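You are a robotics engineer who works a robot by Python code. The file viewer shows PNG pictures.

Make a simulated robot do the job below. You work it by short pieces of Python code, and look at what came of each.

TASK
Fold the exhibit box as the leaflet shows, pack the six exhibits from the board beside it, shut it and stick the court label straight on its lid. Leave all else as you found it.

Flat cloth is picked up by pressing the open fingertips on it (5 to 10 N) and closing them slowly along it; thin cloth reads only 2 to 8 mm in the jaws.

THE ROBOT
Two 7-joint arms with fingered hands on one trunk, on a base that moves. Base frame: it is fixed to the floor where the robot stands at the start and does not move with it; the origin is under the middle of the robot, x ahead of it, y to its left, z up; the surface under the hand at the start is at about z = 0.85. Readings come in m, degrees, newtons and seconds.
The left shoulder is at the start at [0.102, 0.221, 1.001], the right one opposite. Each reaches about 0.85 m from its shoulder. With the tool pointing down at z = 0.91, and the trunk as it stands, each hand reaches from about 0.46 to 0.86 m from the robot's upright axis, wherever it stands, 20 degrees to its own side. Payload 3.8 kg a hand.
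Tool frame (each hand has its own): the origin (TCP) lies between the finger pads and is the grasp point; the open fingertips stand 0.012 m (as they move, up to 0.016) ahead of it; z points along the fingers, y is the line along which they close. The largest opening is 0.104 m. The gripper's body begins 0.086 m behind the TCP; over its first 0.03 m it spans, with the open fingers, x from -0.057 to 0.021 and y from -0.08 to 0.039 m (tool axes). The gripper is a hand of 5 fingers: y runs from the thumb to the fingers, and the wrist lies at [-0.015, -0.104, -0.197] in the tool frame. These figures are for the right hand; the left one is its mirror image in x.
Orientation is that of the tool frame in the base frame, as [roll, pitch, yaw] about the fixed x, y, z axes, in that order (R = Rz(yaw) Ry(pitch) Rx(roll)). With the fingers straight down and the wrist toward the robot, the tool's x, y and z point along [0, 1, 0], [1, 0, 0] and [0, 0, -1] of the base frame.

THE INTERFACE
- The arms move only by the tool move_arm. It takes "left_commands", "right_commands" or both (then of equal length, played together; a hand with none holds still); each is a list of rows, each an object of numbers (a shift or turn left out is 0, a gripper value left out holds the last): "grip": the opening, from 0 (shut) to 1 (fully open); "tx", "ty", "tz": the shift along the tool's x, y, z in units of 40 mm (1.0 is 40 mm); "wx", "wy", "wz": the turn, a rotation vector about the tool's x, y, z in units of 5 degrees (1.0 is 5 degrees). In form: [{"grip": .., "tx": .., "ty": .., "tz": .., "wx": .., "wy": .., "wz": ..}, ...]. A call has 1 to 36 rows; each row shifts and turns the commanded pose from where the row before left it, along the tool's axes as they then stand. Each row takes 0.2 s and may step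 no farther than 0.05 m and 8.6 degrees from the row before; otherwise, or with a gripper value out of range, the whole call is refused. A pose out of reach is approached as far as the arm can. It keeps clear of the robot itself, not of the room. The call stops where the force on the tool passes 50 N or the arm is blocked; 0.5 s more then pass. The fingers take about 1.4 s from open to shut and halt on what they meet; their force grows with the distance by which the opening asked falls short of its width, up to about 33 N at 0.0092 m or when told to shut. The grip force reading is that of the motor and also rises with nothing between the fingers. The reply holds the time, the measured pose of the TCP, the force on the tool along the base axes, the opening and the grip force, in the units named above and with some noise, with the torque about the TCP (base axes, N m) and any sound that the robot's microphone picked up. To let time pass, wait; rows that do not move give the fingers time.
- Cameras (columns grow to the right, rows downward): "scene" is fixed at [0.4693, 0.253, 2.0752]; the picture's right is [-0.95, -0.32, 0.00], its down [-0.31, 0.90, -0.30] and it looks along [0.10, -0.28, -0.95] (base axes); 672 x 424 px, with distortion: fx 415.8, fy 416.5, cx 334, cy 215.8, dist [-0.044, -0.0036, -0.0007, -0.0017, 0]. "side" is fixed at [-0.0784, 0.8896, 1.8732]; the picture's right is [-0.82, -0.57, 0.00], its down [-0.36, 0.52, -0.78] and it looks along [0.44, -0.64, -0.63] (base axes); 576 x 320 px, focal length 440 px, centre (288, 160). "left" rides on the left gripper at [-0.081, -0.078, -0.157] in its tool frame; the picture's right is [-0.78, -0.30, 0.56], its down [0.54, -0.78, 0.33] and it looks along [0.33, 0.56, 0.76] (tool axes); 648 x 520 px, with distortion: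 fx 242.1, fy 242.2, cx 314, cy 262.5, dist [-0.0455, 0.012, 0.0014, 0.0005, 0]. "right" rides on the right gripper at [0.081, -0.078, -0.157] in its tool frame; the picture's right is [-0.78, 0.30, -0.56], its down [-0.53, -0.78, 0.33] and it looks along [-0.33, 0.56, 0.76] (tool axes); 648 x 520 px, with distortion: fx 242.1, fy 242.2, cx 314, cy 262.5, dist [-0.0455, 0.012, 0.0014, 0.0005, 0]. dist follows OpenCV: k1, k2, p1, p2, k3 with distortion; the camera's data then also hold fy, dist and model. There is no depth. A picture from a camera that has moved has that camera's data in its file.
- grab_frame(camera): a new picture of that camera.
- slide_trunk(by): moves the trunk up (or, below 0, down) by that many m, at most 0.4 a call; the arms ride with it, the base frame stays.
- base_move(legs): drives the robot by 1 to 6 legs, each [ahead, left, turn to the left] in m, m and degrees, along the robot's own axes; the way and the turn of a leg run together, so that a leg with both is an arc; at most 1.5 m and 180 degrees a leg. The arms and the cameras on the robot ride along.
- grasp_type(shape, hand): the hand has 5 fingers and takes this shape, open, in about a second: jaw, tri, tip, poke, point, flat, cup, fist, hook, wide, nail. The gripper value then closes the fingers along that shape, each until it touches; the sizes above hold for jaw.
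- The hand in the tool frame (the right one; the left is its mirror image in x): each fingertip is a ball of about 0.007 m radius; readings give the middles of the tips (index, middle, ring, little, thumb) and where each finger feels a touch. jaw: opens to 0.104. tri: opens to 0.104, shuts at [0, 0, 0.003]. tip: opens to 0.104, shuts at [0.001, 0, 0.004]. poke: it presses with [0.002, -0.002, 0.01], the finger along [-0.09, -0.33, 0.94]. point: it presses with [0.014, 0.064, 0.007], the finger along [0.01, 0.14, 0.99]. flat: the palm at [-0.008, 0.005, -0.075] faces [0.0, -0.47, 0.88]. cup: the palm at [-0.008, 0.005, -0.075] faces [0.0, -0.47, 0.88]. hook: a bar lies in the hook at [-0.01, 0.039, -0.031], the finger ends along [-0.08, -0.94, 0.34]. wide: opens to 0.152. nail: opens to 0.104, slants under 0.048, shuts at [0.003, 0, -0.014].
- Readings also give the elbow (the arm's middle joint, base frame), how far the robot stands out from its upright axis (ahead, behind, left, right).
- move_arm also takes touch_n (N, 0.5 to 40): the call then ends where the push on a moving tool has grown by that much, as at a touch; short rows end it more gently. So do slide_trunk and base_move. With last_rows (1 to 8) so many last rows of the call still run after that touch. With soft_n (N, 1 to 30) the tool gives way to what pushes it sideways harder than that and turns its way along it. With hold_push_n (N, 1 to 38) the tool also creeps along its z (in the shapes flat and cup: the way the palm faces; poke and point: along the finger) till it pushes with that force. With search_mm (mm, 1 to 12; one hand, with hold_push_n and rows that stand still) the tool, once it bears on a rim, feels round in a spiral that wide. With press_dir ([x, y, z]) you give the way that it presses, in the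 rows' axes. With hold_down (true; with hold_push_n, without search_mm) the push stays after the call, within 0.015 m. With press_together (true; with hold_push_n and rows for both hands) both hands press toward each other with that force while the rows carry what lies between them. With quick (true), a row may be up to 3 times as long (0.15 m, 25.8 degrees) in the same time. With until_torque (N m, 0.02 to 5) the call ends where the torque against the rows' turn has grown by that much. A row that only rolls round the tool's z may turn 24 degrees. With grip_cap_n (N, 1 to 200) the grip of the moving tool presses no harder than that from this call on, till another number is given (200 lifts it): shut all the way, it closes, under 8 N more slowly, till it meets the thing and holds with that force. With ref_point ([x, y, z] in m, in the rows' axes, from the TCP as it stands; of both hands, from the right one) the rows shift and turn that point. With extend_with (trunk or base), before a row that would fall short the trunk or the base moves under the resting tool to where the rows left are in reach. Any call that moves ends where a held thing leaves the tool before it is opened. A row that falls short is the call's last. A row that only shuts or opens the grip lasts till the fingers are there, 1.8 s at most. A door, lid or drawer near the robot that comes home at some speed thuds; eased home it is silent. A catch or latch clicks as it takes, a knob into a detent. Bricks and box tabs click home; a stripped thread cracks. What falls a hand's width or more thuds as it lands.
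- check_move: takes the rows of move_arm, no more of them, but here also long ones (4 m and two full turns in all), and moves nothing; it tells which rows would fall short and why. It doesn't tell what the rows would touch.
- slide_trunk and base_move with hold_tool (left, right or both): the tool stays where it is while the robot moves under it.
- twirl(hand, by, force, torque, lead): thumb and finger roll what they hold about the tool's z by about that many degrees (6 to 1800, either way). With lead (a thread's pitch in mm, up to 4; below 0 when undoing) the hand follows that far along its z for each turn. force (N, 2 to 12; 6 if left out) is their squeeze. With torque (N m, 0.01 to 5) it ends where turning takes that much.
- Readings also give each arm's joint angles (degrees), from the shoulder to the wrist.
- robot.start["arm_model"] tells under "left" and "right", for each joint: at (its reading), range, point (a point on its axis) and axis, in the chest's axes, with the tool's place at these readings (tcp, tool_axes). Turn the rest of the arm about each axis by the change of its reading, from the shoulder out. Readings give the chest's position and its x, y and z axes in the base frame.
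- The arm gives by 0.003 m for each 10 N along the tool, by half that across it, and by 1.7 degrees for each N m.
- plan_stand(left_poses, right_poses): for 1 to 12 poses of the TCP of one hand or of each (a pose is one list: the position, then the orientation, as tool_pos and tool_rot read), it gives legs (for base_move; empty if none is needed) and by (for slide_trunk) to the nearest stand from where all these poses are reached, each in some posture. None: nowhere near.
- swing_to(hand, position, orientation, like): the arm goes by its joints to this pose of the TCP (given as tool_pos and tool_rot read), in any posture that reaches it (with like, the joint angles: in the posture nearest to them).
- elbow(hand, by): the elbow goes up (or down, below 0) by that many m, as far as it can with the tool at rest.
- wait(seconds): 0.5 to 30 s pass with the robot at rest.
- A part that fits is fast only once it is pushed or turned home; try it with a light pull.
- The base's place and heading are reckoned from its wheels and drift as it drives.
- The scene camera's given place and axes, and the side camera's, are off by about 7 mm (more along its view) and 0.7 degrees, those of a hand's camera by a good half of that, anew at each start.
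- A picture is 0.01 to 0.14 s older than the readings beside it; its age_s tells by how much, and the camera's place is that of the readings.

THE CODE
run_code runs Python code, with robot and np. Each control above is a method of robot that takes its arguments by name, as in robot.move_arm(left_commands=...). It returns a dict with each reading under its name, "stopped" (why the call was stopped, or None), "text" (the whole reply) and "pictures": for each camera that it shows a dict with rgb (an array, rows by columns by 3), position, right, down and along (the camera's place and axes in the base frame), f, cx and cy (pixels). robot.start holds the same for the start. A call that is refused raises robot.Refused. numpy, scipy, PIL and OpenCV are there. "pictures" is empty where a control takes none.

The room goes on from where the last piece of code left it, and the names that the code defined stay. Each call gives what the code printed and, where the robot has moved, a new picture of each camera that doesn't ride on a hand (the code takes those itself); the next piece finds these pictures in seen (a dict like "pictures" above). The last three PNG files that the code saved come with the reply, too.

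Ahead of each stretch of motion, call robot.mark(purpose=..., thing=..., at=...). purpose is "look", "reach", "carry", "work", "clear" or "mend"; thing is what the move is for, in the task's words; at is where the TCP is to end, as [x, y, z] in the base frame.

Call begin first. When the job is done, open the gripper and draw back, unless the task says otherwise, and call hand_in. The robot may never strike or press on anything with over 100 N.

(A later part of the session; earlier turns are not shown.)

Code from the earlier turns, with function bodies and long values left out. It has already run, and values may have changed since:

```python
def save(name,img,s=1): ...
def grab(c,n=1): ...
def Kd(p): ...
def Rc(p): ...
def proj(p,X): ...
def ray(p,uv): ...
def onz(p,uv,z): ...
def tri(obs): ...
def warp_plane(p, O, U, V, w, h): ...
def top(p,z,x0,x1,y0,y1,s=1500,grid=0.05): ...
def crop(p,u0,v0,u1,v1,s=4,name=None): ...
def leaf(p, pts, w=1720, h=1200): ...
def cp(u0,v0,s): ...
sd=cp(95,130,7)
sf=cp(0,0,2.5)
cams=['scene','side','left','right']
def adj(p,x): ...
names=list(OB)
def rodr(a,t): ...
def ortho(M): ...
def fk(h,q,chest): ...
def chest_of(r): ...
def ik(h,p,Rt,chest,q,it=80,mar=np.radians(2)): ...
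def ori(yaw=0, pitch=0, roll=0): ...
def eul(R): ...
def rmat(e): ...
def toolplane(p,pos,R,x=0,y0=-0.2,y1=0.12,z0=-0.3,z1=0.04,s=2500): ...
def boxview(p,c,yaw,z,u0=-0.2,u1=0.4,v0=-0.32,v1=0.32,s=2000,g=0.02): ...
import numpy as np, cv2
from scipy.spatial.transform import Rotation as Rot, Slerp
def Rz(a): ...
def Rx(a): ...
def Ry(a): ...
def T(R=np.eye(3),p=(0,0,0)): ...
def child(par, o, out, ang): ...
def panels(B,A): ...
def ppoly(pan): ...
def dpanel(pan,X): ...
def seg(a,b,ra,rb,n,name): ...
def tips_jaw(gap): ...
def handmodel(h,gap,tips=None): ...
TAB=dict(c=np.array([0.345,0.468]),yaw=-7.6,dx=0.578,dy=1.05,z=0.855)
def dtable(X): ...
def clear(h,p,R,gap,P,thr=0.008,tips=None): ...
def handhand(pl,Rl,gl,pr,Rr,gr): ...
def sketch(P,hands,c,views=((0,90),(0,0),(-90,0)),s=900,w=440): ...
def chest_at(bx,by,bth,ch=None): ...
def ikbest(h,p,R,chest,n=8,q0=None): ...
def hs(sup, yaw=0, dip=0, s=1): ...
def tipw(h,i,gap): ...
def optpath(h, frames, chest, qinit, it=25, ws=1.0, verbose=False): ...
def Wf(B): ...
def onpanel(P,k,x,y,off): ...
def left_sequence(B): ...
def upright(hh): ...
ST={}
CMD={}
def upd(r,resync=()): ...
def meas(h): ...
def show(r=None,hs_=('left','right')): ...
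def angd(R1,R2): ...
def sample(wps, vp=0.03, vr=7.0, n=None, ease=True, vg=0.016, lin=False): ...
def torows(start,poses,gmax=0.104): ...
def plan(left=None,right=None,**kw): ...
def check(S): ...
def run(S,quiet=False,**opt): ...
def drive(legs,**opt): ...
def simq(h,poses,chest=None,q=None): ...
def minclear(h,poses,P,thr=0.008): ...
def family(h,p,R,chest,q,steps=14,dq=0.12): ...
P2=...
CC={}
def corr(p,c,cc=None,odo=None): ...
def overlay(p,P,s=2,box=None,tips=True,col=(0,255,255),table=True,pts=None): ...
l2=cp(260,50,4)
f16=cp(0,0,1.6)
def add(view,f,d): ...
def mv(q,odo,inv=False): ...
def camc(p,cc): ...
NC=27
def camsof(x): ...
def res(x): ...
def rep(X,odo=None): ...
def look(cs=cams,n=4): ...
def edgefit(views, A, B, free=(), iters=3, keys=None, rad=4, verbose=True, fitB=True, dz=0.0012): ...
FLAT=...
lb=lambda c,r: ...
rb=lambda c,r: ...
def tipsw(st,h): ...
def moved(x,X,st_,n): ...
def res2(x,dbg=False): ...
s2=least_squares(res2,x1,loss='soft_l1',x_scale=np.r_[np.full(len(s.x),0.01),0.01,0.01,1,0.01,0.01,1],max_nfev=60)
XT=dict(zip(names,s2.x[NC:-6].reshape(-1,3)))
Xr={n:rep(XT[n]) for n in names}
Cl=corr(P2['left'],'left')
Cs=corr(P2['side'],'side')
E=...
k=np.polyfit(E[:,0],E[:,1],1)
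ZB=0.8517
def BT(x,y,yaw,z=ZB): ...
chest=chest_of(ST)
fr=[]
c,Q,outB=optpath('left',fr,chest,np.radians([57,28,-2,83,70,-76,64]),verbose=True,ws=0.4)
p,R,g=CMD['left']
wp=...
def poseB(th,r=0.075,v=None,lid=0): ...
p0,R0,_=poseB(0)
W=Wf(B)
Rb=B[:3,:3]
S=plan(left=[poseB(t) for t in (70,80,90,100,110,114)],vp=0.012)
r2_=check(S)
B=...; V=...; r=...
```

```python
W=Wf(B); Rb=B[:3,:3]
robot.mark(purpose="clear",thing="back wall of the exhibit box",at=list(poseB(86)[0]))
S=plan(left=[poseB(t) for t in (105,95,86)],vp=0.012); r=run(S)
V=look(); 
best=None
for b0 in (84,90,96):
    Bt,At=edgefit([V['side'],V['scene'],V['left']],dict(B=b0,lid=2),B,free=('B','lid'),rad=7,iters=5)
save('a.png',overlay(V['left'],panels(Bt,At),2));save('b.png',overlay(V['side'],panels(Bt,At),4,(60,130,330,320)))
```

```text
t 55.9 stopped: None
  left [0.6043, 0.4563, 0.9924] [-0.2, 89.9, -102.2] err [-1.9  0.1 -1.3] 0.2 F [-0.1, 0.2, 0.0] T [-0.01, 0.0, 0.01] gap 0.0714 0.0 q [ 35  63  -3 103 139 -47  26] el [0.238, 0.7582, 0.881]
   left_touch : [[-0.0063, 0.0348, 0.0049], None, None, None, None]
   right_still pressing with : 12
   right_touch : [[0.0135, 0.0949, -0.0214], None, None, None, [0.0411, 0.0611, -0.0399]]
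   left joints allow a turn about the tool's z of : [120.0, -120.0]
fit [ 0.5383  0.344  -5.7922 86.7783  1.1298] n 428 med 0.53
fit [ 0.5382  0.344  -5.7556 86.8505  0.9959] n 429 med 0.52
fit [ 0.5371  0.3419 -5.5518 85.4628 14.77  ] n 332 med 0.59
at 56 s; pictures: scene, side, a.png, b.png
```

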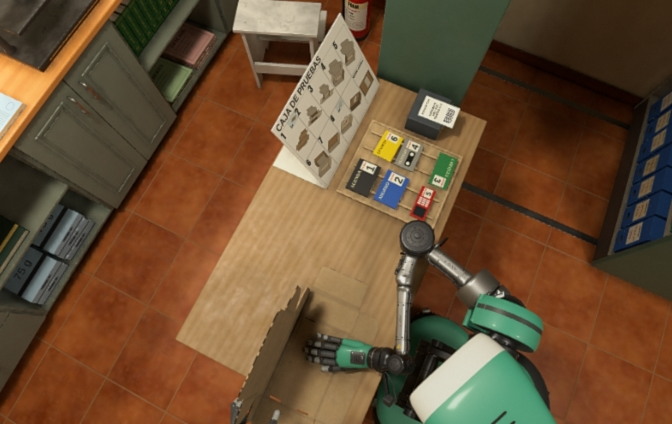

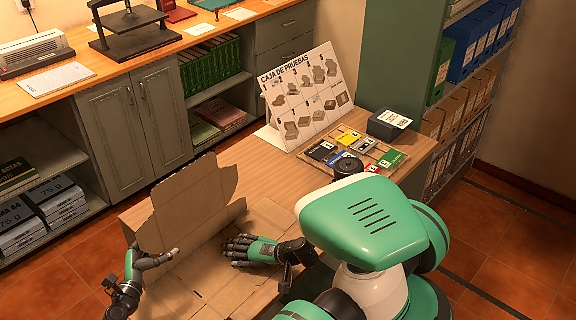

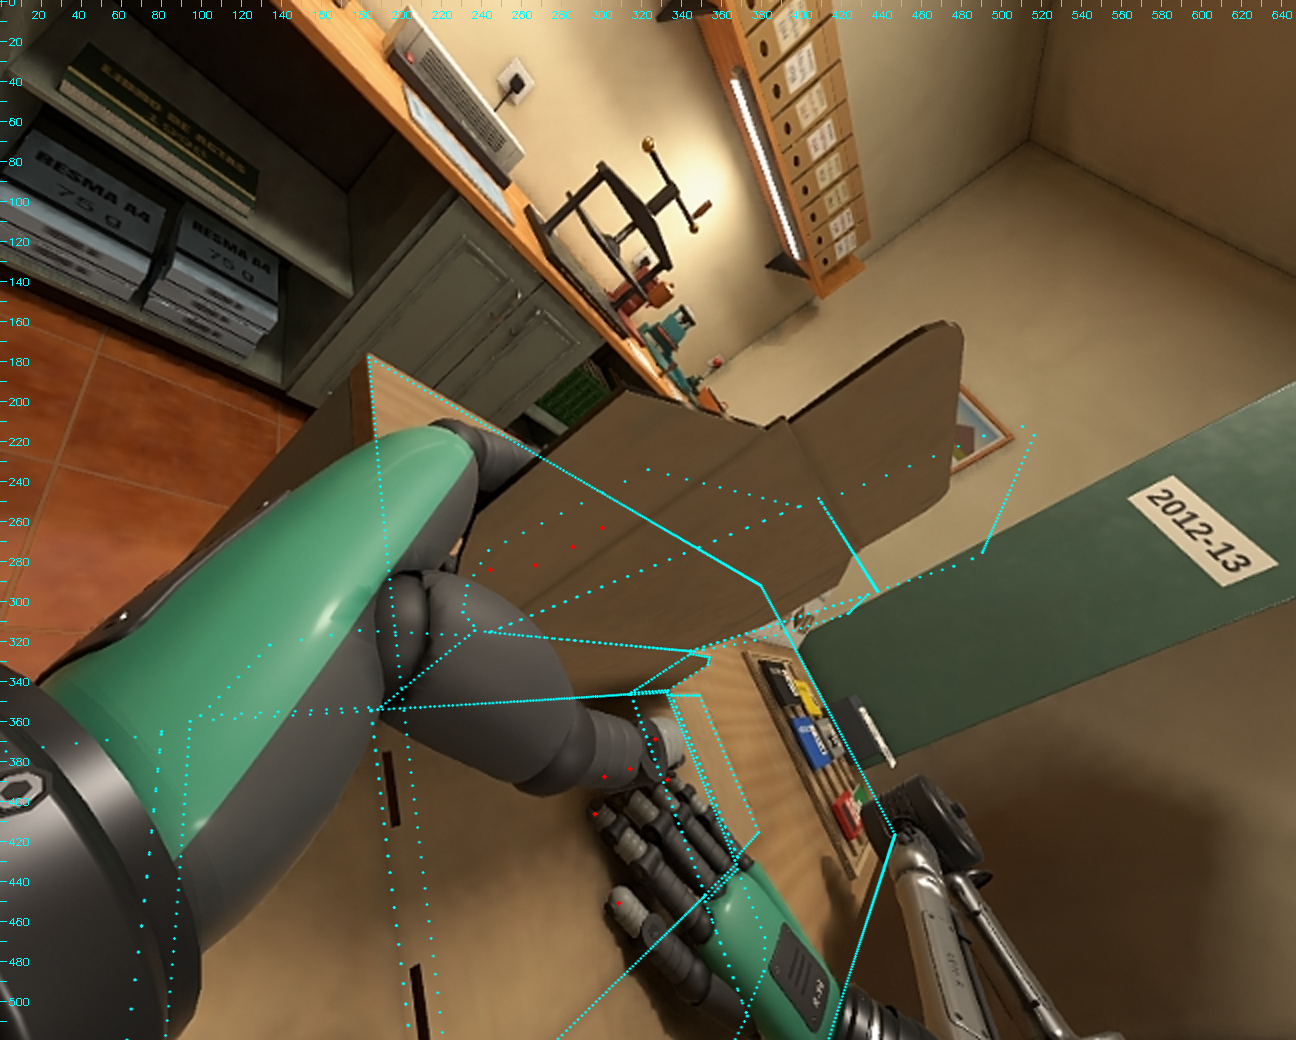

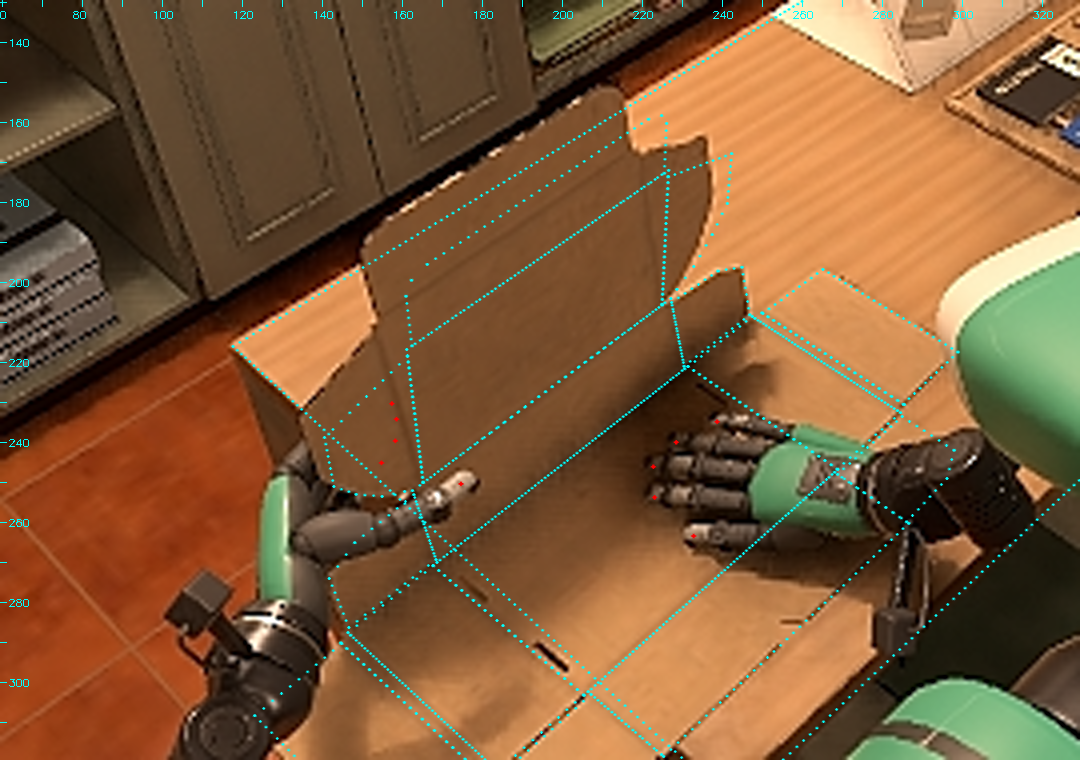

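```python
B=BT(0.5382,0.344,-5.77); W=Wf(B); Rb=B[:3,:3]
robot.mark(purpose="work",thing="back wall of the exhibit box",at=list(poseB(119)[0]))
S=plan(left=[poseB(t) for t in (95,105,113,119)],vp=0.016); r2_=check(S)
if 'short' not in r2_['text']:
    r=run(S); w=robot.wait(seconds=0.5); print(w.get('left_mean force'))
    V=look(); Bt,At=edgefit([V['side'],V['scene'],V['left']],dict(B=115,lid=8),B,free=('B','lid'),rad=5,iters=5)
```

```text
check 7 rows: every row is in reach
left fingertips at the last pose, as now bent (base frame): [[0.562, 0.453, 0.985], [0.572, 0.452, 0.971], [0.582, 0.456, 0.958], [0.594, 0.468, 0.947], [0.496, 0.47, 0.935]]
t 57.8 stopped: None
  left [0.5311, 0.4651, 0.9587] [99.5, 57.1, -2.1] err [-2.7  1.1 -0.6] 0.3 F [0.4, 0.1, 0.6] T [-0.02, 0.04, -0.01] gap 0.0709 0.1 q [ 15  43  18 112 138 -56 -10] el [0.183, 0.7066, 0.794]
   left_touch : [[-0.006, 0.0363, 0.0045], None, None, None, None]
   right_still pressing with : 12
   right_touch : [[0.0128, 0.0928, -0.0202], None, None, None, [0.0473, 0.0594, -0.0402]]
   left joints allow a turn about the tool's z of : [110.0, -190.0]
[1.04, -0.15, 0.47]
fit [  0.5371   0.3438  -6.0987 116.4066   5.2877] n 384 med 0.63
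at 58 s; pictures: scene, side
```

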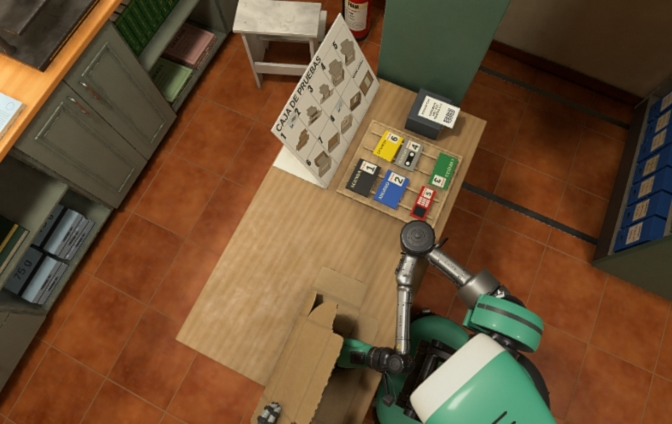

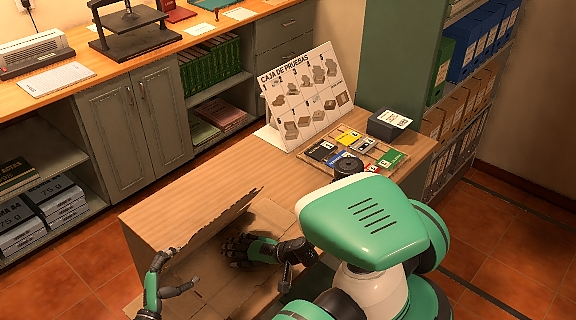

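```python
B=BT(0.5375,0.3439,-5.95); W=Wf(B); Rb=B[:3,:3]
robot.mark(purpose="clear",thing="back wall of the exhibit box",at=list(poseB(84,v=0.13)[0]))
S=plan(left=[poseB(108),poseB(96),poseB(87,v=0.115),poseB(84,v=0.135)],vp=0.014); r=run(S)
V=look()
for b0 in (87,92,97):
    Bt,At=edgefit([V['side'],V['scene'],V['left']],dict(B=b0,lid=1),B,free=('B','lid'),rad=7,iters=5)
    if b0==92: save('a.png',overlay(V['left'],panels(Bt,At),2));save('b.png',overlay(V['side'],panels(Bt,At),4,(60,130,330,320)))
```

```text
t 60.6 stopped: None
  left [0.6122, 0.4829, 0.9944] [-79.3, 88.3, 178.5] err [-2.5  1.   0. ] 0.4 F [-0.6, -0.5, 0.1] T [-0.01, 0.0, 0.01] gap 0.0724 0.0 q [ 37  64  -2  98 140 -52  26] el [0.2424, 0.7563, 0.8865]
   right_still pressing with : 12
   right_touch : [[0.0124, 0.0945, -0.0196], None, None, None, [0.0468, 0.0596, -0.0404]]
   left joints allow a turn about the tool's z of : [120.0, -110.0]
fit [ 5.38500e-01  3.43800e-01 -5.74870e+00  8.47237e+01  6.86000e-02] n 462 med 0.55
fit [ 0.5377  0.3428 -5.5807 84.6185 12.9751] n 340 med 0.62
fit [ 0.5374  0.3417 -5.4508 83.9509 16.8305] n 330 med 0.54
at 61 s; pictures: scene, side, a.png, b.png
```

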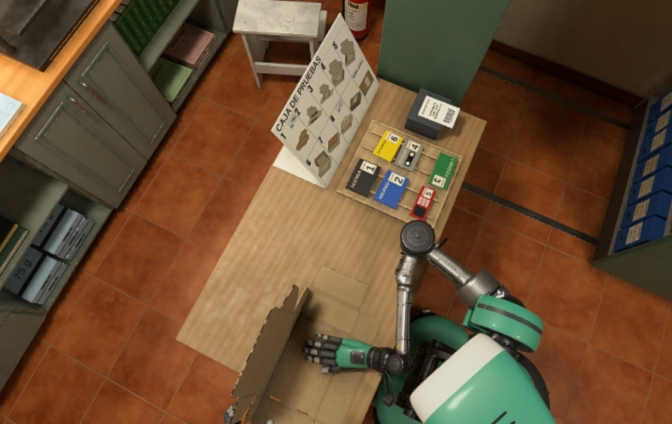

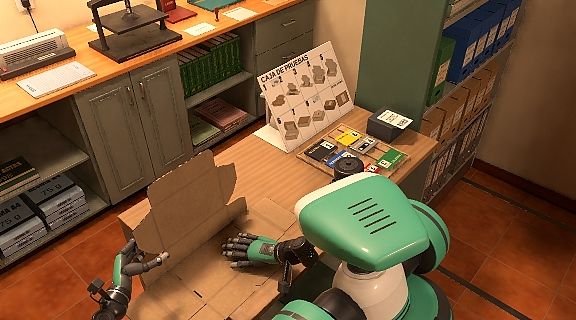

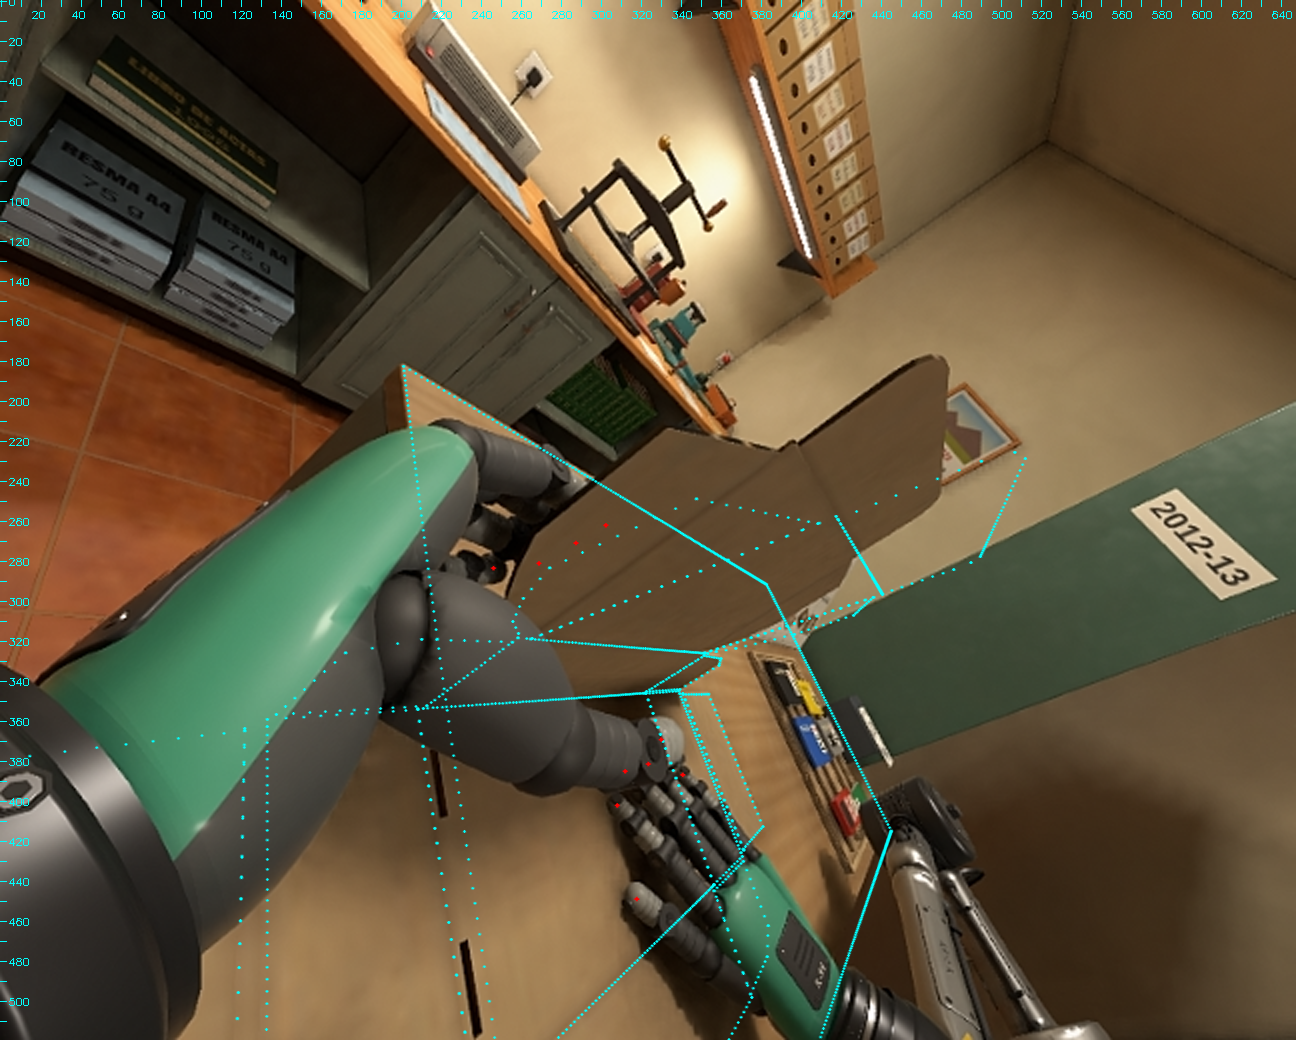

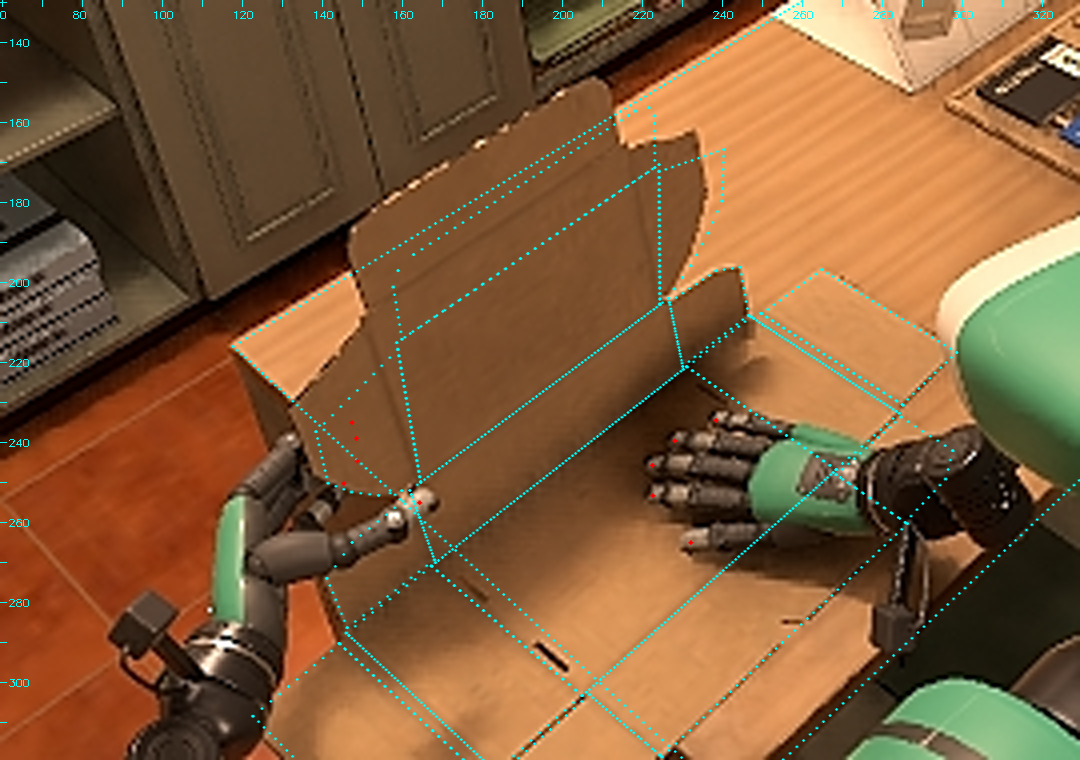

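```python
B=BT(0.5385,0.3438,-5.75); W=Wf(B); Rb=B[:3,:3]; A=dict(B=84.7)
GF=0.07
def poseF(th,v=None,r=0.060,off=-0.0088):
    P=panels(B,dict(F=th)); v=v or np.interp(th,[0,60,100],[0.123,0.122,0.105])
    R=Rb@hs(np.interp(th,[0,70,122],[0,2,40]),np.interp(th,[0,122],[6,6]),np.interp(th,[0,40,90,122],[-6,-4,2,4]))
    return (onpanel(P,'F',r,-v,off)-R@tipw('left',0,GF),R,GF)
Rh=Rb@ori(72); ph=W(0.0,-0.03,0.0135); GH=0.04
for th in (0,20,45,70,90,105,122):
    o=poseF(th); P=panels(B,dict(A,F=th)); print(th,clear('left',*o,P,0.004),clear('right',ph,Rh,GH,{k:v for k,v in P.items() if k!='base'},0.012)[-3:],handhand(*o,ph,Rh,GH))
p,R,g=CMD['left']; p0,R0,_=poseF(0)
tipL=lambda x,R:(x-R@tipw('left',0,GF),R,GF)
wpl=[tipL(W(0.105,0.205,0.15),R),tipL(W(-0.02,0.235,0.14),R0),tipL(W(-0.135,0.235,0.08),R0),tipL(W(-0.148,0.22,-0.022),R0),tipL(W(-0.14,0.15,-0.024),R0)]
pr,Rr_,gr=CMD['right']; phh=W(-0.03,-0.04,0.065)
wpr=[(pr+[0,0,0.035],Rr_,gr),(phh,Rh,gr)]
S=plan(left=wpl,right=wpr,vp=0.035); check(S)
print(minclear('left',S['left'],panels(B,A),0.012))
Pn=panels(B,A)
print(min(clear('right',p_,R_,0.1,Pn,0.05,tips=FLAT)[:1] or [(99,)] for p_,R_,_ in S['right'][4:]))
S2={'left':S['left'][1::2]+sample([S['left'][-1]]+[poseF(t) for t in (0,20,45,70,90,105,122)],vp=0.02)}; check(S2)
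for o in simq('left',S2['left'])[::3]: print(o)
print(simq('right',S['right']+[(ph,Rh,GH)])[-1])
```

```text
0 [(0.8, 'eFL', 'index_tip'), (0.9, 'eFL', 'index'), (1.3, 'F', 'index_tip')] [(8.2, 'table', 'middle'), (8.6, 'table', 'index'), (9.1, 'table', 'thumb')] (175.8, 'index_tip', 'index')
20 [(0.8, 'eFL', 'index_tip'), (1.1, 'eFL', 'index'), (1.2, 'F', 'index_tip')] [(8.2, 'table', 'middle'), (8.6, 'table', 'index'), (9.1, 'table', 'thumb')] (171.9, 'index_tip', 'index')
45 [(0.9, 'eFL', 'index_tip'), (1.2, 'F', 'index_tip'), (1.3, 'eFL', 'index')] [(8.2, 'table', 'middle'), (8.6, 'table', 'index'), (9.1, 'table', 'thumb')] (160.2, 'index_tip', 'index')
70 [(0.9, 'F', 'index_tip'), (1.2, 'eFL', 'index_tip'), (1.4, 'eFL', 'index'), (2.7, 'F', 'index')] [(8.2, 'table', 'middle'), (8.6, 'table', 'index'), (9.1, 'table', 'thumb')] (141.9, 'index_tip', 'index')
90 [(0.9, 'F', 'index_tip'), (1.4, 'F', 'index'), (1.9, 'eFL', 'index')] [(8.2, 'table', 'middle'), (8.6, 'table', 'index'), (9.1, 'table', 'thumb')] (122.2, 'index_tip', 'index')
105 [(0.9, 'F', 'index_tip'), (1.5, 'F', 'index'), (2.2, 'eFL', 'index')] [(8.2, 'table', 'middle'), (8.6, 'table', 'index'), (9.1, 'table', 'thumb')] (108.9, 'index_tip', 'index')
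122 [(0.9, 'F', 'index_tip'), (1.7, 'F', 'index'), (2.4, 'eFL', 'index'), (3.2, 'F', 'middle_tip'), (3.3, 'F', 'middle'), (3.3, 'eFL', 'middle')] [(8.2, 'table', 'middle'), (8.6, 'table', 'index'), (9.1, 'table', 'thumb')] (98.9, 'index_tip', 'index')
check 16 rows: every row is in reach
left fingertips at the last pose, as now bent (base frame): [[0.413, 0.51, 0.827], [0.414, 0.508, 0.81], [0.413, 0.51, 0.793], [0.415, 0.522, 0.776], [0.328, 0.51, 0.821]]
right fingertips at the last pose, as now bent (base frame): [[0.536, 0.4, 0.929], [0.561, 0.399, 0.923], [0.578, 0.383, 0.928], [0.59, 0.355, 0.941], [0.494, 0.376, 0.954]]
[(4.3, 0, 'flL', 'index_tip'), (4.6, 0, 'flL', 'index'), (5.2, 0, 'flL', 'middle_tip'), (6.3, 0, 'flL', 'middle'), (7.6, 0, 'flL', 'ring_tip'), (8.5, 0, 'flL', 'ring')]
[(36.7, 'lid', 'little_tip')]
check 21 rows: left hand would fall short: row 15, 16, 17, 18, 19 (row 15: joint 4 at its end (1 is at the shoulder); short by 0.006 m and 2.0 degrees; another posture of the arm reaches the last pose; with extend_with the robot looks for a place from which the rows are in reach)
left fingertips at the last pose, as now bent (base frame): [[0.492, 0.457, 0.906], [0.482, 0.458, 0.893], [0.471, 0.462, 0.881], [0.462, 0.476, 0.869], [0.424, 0.454, 0.956]]
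(array([ 39,  64,  -1,  90, 142, -60,  24]), np.float64(0.1), np.float64(0.0), array([0.25, 0.76, 0.89]))
(array([-19,  36,  58, 123, 140, -63,  28]), np.float64(0.0), np.float64(0.0), array([0.04, 0.71, 0.82]))
(array([-26,  13,  48, 122, 133, -76,   6]), np.float64(0.0), np.float64(0.0), array([-0.03,  0.61,  0.79]))
(array([-29,   7,  40, 135, 126, -67,   7]), np.float64(0.0), np.float64(0.0), array([-0.05,  0.58,  0.79]))
(array([-29,  12,  46, 142, 125, -62,  19]), np.float64(0.0), np.float64(0.0), array([-0.04,  0.61,  0.8 ]))
(array([ -8,  15,  46, 142, 105, -75,  50]), np.float64(10.8), np.float64(2.1), array([0.05, 0.61, 0.74]))
(array([  18,   12,   42,  142,   86, -101,   83]), np.float64(4.8), np.float64(1.0), array([0.17, 0.58, 0.72]))
(array([102,  25, -72, 100,  86, -69,   0]), np.float64(0.0), np.float64(0.0), array([ 0.35, -0.07,  0.98]))
at 61 s; pictures: scene, side
```

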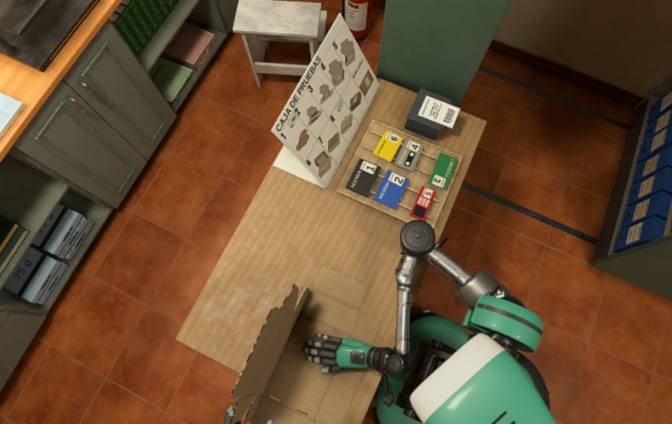

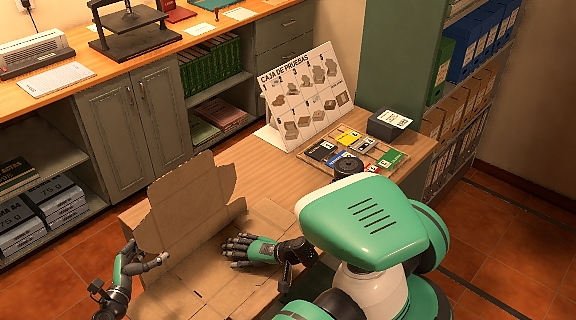

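```python
GF=0.104
def poseF(th,v=None,r=0.060,off=-0.0088):
    P=panels(B,dict(F=th)); v=v or np.interp(th,[0,60,100],[0.123,0.123,0.108])
    R=Rb@hs(np.interp(th,[0,70,122],[0,2,40]),0,0)@Rx(np.interp(th,[0,60,122],[4,9,9]))@Ry(np.interp(th,[0,40,90,122],[-5,-3,0,0]))
    return (onpanel(P,'F',r,-v,off)-R@tipw('left',0,GF),R,GF)
for th in (0,20,45,70,90,105,122):
    o=poseF(th); P=panels(B,dict(A,F=th)); print(th,np.round(o[1][:,2],2),clear('left',*o,P,0.006))
p0,R0,_=poseF(0)
wpl=[tipL(W(0.108,0.205,0.15),R),tipL(W(-0.02,0.235,0.14),R0),tipL(W(-0.135,0.235,0.08),R0),tipL(W(-0.148,0.22,-0.022),R0),tipL(W(-0.14,0.15,-0.024),R0)]
wpl[0]=(W(0.108,0.205,0.15)-R@tipw('left',0,0.08),R,0.08)
S=plan(left=wpl,right=wpr,vp=0.035); check(S)
print(minclear('left',S['left'],panels(B,A),0.012))
S2={'left':S['left'][1::2]+sample([S['left'][-1]]+[poseF(t) for t in (0,20,45,70,90,105,122)],vp=0.02)}; check(S2)
for o in simq('left',S2['left'])[::3]: print(o)
```

```text
0 [-0.17 -0.98  0.09] [(0.7, 'eFL', 'index'), (0.8, 'eFL', 'index_tip'), (1.3, 'F', 'index_tip'), (4.1, 'table', 'middle_tip'), (5.6, 'F', 'index')]
20 [-0.2  -0.98  0.07] [(0.8, 'eFL', 'index_tip'), (1.2, 'eFL', 'index'), (1.3, 'F', 'index_tip'), (4.4, 'table', 'middle_tip'), (5.9, 'F', 'index')]
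45 [-0.23 -0.97  0.05] [(0.8, 'eFL', 'index_tip'), (1.3, 'F', 'index_tip'), (1.3, 'eFL', 'index')]
70 [-0.25 -0.97  0.03] [(0.8, 'F', 'index_tip'), (0.8, 'eFL', 'index_tip'), (1.4, 'eFL', 'index'), (3.6, 'F', 'index'), (5.8, 'eFL', 'middle')]
90 [-0.25 -0.97  0.04] [(0.8, 'F', 'index_tip'), (1.4, 'F', 'index'), (1.4, 'eFL', 'index'), (4.0, 'eFL', 'middle'), (4.1, 'eFL', 'index_tip'), (5.5, 'F', 'middle'), (5.8, 'F', 'middle_tip')]
105 [-0.24 -0.97  0.07] [(0.8, 'F', 'index_tip'), (1.5, 'F', 'index'), (2.1, 'eFL', 'index'), (2.9, 'eFL', 'middle'), (4.3, 'F', 'middle'), (4.7, 'F', 'middle_tip')]
122 [-0.22 -0.97  0.1 ] [(0.8, 'F', 'index_tip'), (1.5, 'F', 'index'), (1.6, 'eFL', 'middle'), (2.2, 'eFL', 'index'), (3.0, 'F', 'middle'), (3.3, 'F', 'middle_tip'), (4.1, 'F', 'ring_tip'), (4.3, 'F', 'ring'), (4.4, 'eFL', 'ring')]
check 17 rows: every row is in reach
left fingertips at the last pose, as now bent (base frame): [[0.396, 0.51, 0.827], [0.396, 0.509, 0.81], [0.396, 0.511, 0.793], [0.4, 0.522, 0.777], [0.312, 0.525, 0.821]]
right fingertips at the last pose, as now bent (base frame): [[0.536, 0.4, 0.929], [0.561, 0.399, 0.923], [0.578, 0.383, 0.928], [0.59, 0.355, 0.941], [0.494, 0.376, 0.954]]
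[(4.4, 0, 'flL', 'index_tip'), (4.6, 0, 'flL', 'index'), (5.3, 0, 'flL', 'middle_tip'), (6.3, 0, 'flL', 'middle'), (7.7, 0, 'flL', 'ring_tip'), (8.4, 0, 'flL', 'ring')]
check 21 rows: every row is in reach
left fingertips at the last pose, as now bent (base frame): [[0.48, 0.461, 0.917], [0.47, 0.462, 0.904], [0.459, 0.467, 0.891], [0.454, 0.48, 0.877], [0.414, 0.482, 0.967]]
(array([ 38,  65,   0,  90, 142, -60,  24]), np.float64(0.1), np.float64(0.0), array([0.24, 0.76, 0.89]))
(array([-13,  45,  54, 114, 144, -71,  27]), np.float64(0.0), np.float64(0.0), array([0.09, 0.74, 0.83]))
(array([-23,  20,  51, 114, 136, -87,   7]), np.float64(0.1), np.float64(0.0), array([-0.  ,  0.64,  0.79]))
(array([-26,  12,  41, 130, 128, -77,   9]), np.float64(0.0), np.float64(0.0), array([-0.03,  0.61,  0.79]))
(array([-23,  20,  46, 134, 131, -75,  19]), np.float64(0.0), np.float64(0.0), array([-0.  ,  0.64,  0.79]))
(array([-20,  34,  48, 135, 129, -68,  37]), np.float64(0.0), np.float64(0.0), array([0.04, 0.7 , 0.81]))
(array([-21,  50,  49, 132, 130, -64,  60]), np.float64(0.0), np.float64(0.0), array([0.08, 0.75, 0.86]))
at 61 s; pictures: scene, side
```

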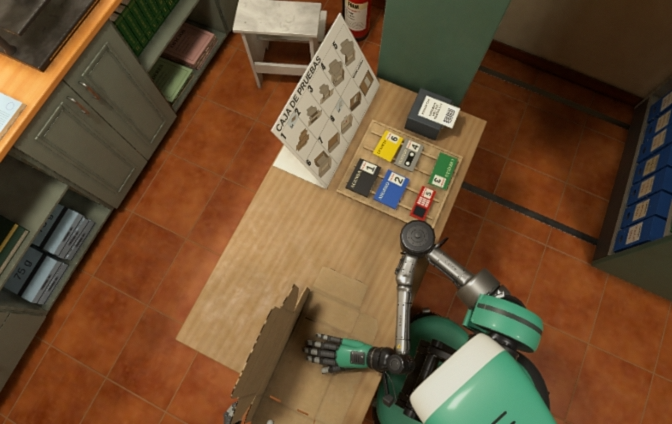

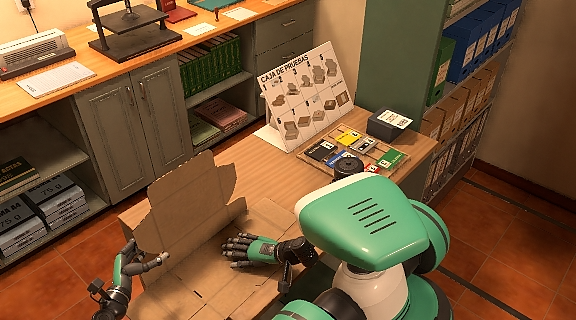

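```python
robot.mark(purpose="reach",thing="front wall of the exhibit box",at=list(wpl[-1][0]))
r=run(S)
if not r['stopped']:
    r=robot.grasp_type(shape='jaw',hand='right'); ST.clear(); upd(r,('right',)); CMD['right'][2]=0.104; show(r,['right'])
    V=look(); Bt,At=edgefit([V['side'],V['scene']],dict(B=84,lid=0),B,free=('B','lid'),rad=4,iters=4)
    save('a.png',overlay(V['left'],panels(Bt,At),2));save('b.png',overlay(V['right'],panels(Bt,At),2))
```

```text
t 64.5 stopped: None
  left [0.3553, 0.5215, 0.8213] [1.0, 85.0, -99.0] err [-1.2  2.  -0.2] 0.3 F [1.3, -0.1, -0.1] T [0.01, 0.01, 0.05] gap 0.0968 0.1 q [-23  12  44 125 129 -82   9] el [-0.0132, 0.6051, 0.7747]
  right [0.507, 0.3068, 0.9092] [-178.3, -0.7, 156.1] err [ 2.4 -0.2 -7.5] 1.8 F [0.2, 0.8, -0.3] T [-0.01, 0.03, 0.01] gap 0.0001 0.0 q [106  26 -68 104  90 -75   4] el [0.3545, -0.0708, 0.9948]
   left joints allow a turn about the tool's z of : [110.0, -170.0]
   right joints allow a turn about the tool's z of : [180.0, -110.0]
t 65.4 stopped: None
  right [0.5071, 0.3069, 0.9087] [-178.4, -0.6, 156.0] err [0. 0. 0.] 0.0 F [-0.5, 0.0, -0.2] T [0.01, -0.02, 0.01] gap 0.0991 0.0 q [106  26 -69 104  90 -75   4] el [0.3501, -0.0696, 0.9962]
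fit [ 0.5369  0.3435 -5.6006 82.265  -1.1293] n 352 med 0.52
at 66 s; pictures: scene, side, a.png, b.png
```

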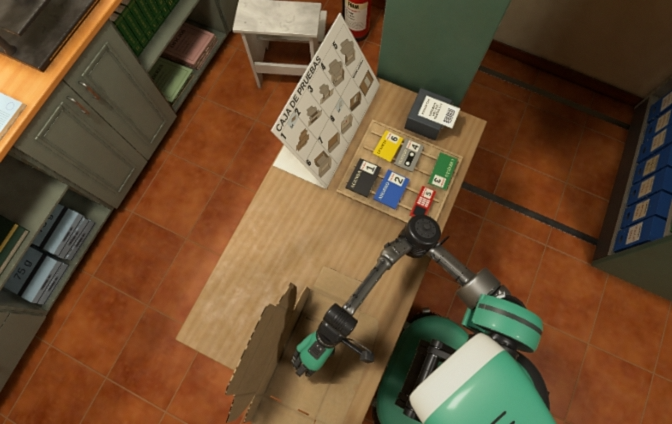

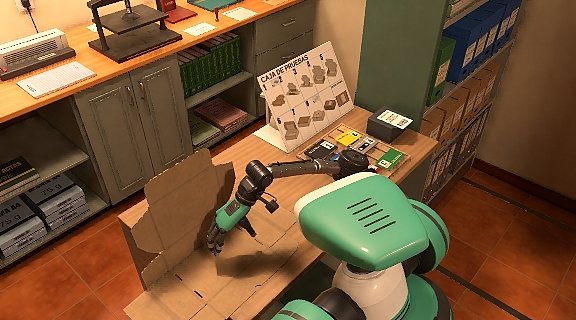

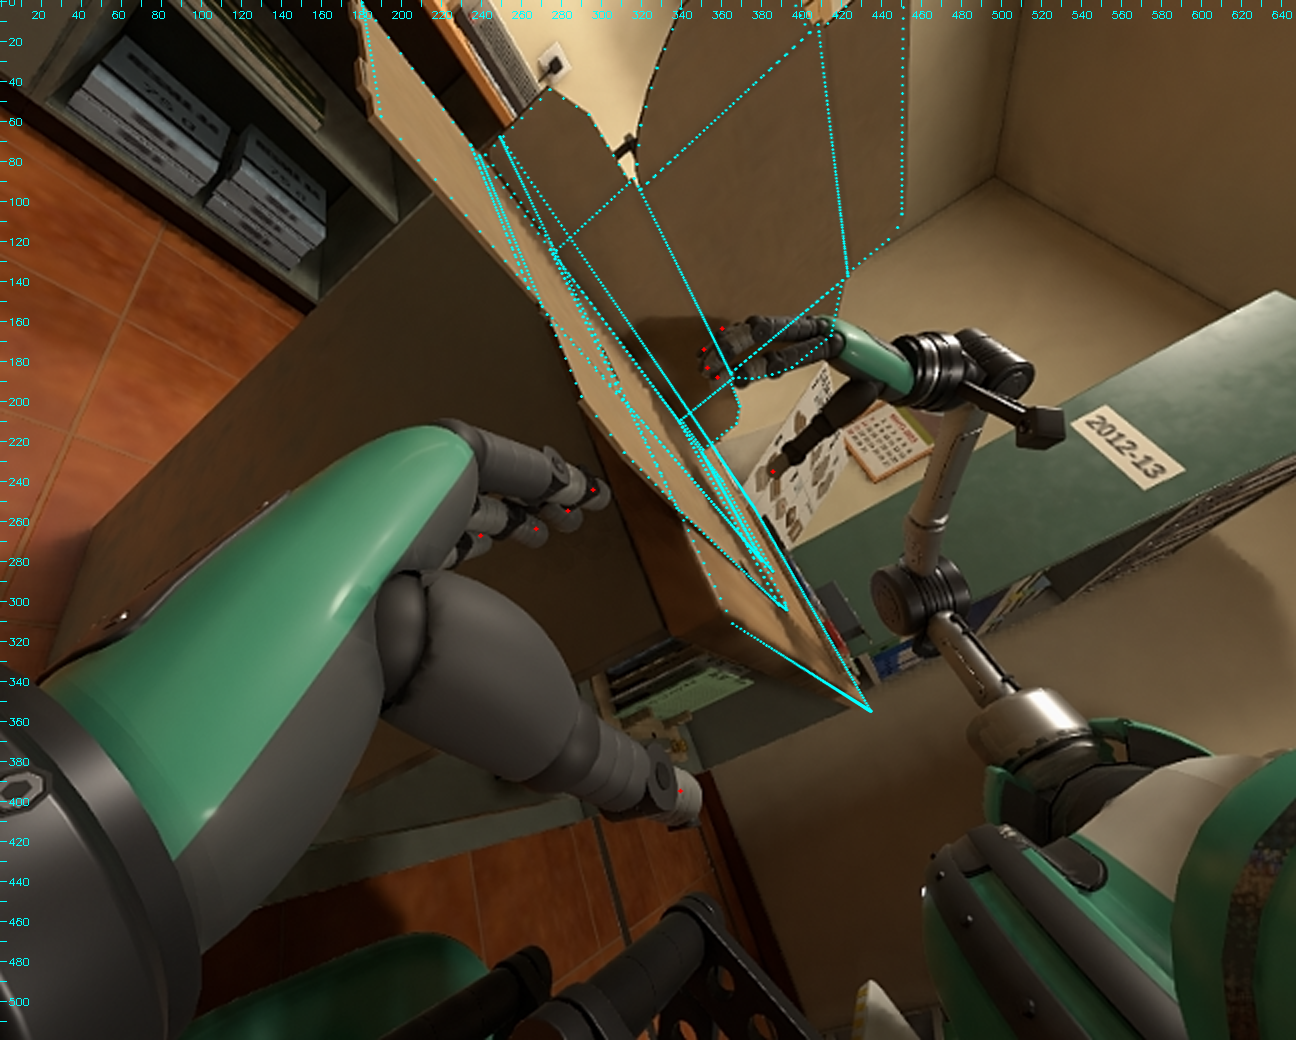

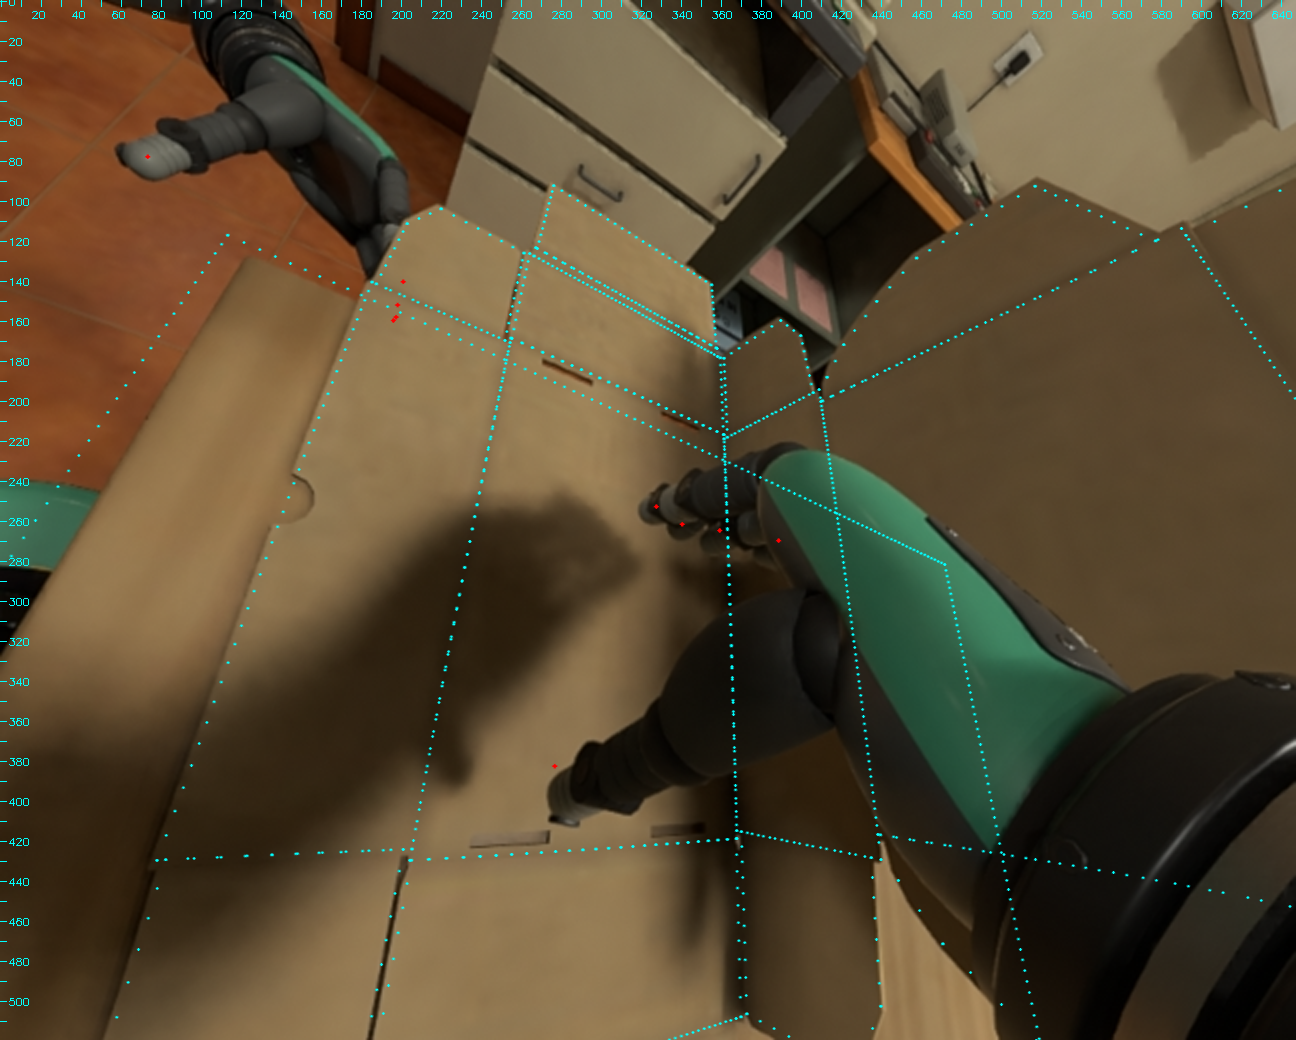

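```python
TAB.update(c=np.array([0.353,0.4742]),dx=0.572)
B=BT(0.5372,0.3436,-5.65); W=Wf(B); Rb=B[:3,:3]; A=dict(B=82.3,lid=-1)
ph=W(0.003,-0.03,0.0145); Rh=Rb@ori(72)
robot.mark(purpose="work",thing="hold down the base of the exhibit box",at=list(ph))
S=plan(right=[(ph+[0,0,0.012],Rh,GH),(ph+[0,0,0.001],Rh,GH,0.5)],vp=0.012,vg=0.014); r=run(S)
r=run({'right':[tuple(CMD['right'])]*6},hold_push_n=20,hold_down=True)
print(ST['right_fingertips'])
S=plan(left=[poseF(0,off=-0.014)]+[poseF(t) for t in (8,20,35,50,70,90,105,121)],vp=0.009,vr=5); r2_=check(S)
if 'short' not in r2_['text'] and not r['stopped']:
    robot.mark(purpose="work",thing="front wall of the exhibit box",at=list(poseF(121)[0]))
    r=run(S); w=robot.wait(seconds=0.6); print(w.get('left_mean force'),w.get('right_mean force'))
    V=look(); Bt,At=edgefit([V['side'],V['scene'],V['right']],dict(A,F=121),B,free=('F','B'),rad=6,iters=5)
    save('a.png',overlay(V['left'],panels(Bt,At),2));save('b.png',overlay(V['right'],panels(Bt,At),2))
```

```text
t 68.3 stopped: None
  right [0.5378, 0.3124, 0.8682] [-179.5, -0.1, 156.4] err [ 0.6 -1.1  1. ] 0.5 F [-0.5, -0.4, 0.0] T [0.01, 0.02, -0.03] gap 0.0401 0.1 q [102  25 -72  99  87 -70  -1] el [0.3544, -0.0655, 0.9791]
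   right joints allow a turn about the tool's z of : [180.0, -100.0]
t 69.7 stopped: None
  right [0.5378, 0.3129, 0.8647] [-180.0, 0.2, 156.4] err [0. 0. 0.] 0.0 F [0.2, 1.3, 19.7] T [-0.05, 0.13, -0.07] gap 0.0413 0.0 q [102  25 -72  99  86 -69  -1] el [0.3518, -0.0645, 0.9721]
   left_mean force : [-0.07, -0.06, 0.08]
   right_mean force : [0.76, 0.13, 14.7]
   right_still pressing with : 20
   right_touch : [[0.0101, 0.0284, 0.0114], [-0.0073, 0.025, 0.0121], None, None, [0.0034, -0.031, 0.0129]]
   right joints allow a turn about the tool's z of : [180.0, -110.0]
[[0.0065, 0.0268, 0.0038], [-0.0109, 0.0264, 0.0046], [-0.027, 0.0283, -0.0004], [-0.0429, 0.0295, -0.0119], [0.0004, -0.028, 0.0028]]
check 23 rows: every row is in reach
left fingertips at the last pose, as now bent (base frame): [[0.49, 0.457, 0.907], [0.479, 0.458, 0.894], [0.469, 0.463, 0.88], [0.463, 0.482, 0.868], [0.398, 0.487, 0.976]]
t 74.9 stopped: None
  left [0.4392, 0.4745, 0.9414] [-81.3, 50.8, 174.1] err [-5.7  1.   1.8] 0.2 F [-5.1, 3.4, 2.7] T [0.15, 0.17, 0.19] gap 0.0958 0.0 q [-21  55  50 131 131 -65  68] el [0.0944, 0.7648, 0.8741]
   left_touch : [None, [0.0101, 0.071, -0.0123], None, None, None]
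   right_still pressing with : 20
   right_touch : [[0.0096, 0.0283, 0.0118], None, None, None, [0.0046, -0.0311, 0.0121]]
   left joints allow a turn about the tool's z of : [190.0, -100.0]
[-5.59, 2.39, 2.65] [2.18, -0.97, 19.12]
fit [  0.5357   0.343   -5.1969 124.3854  81.8641] n 491 med 0.72
at 76 s; pictures: scene, side, a.png, b.png
```

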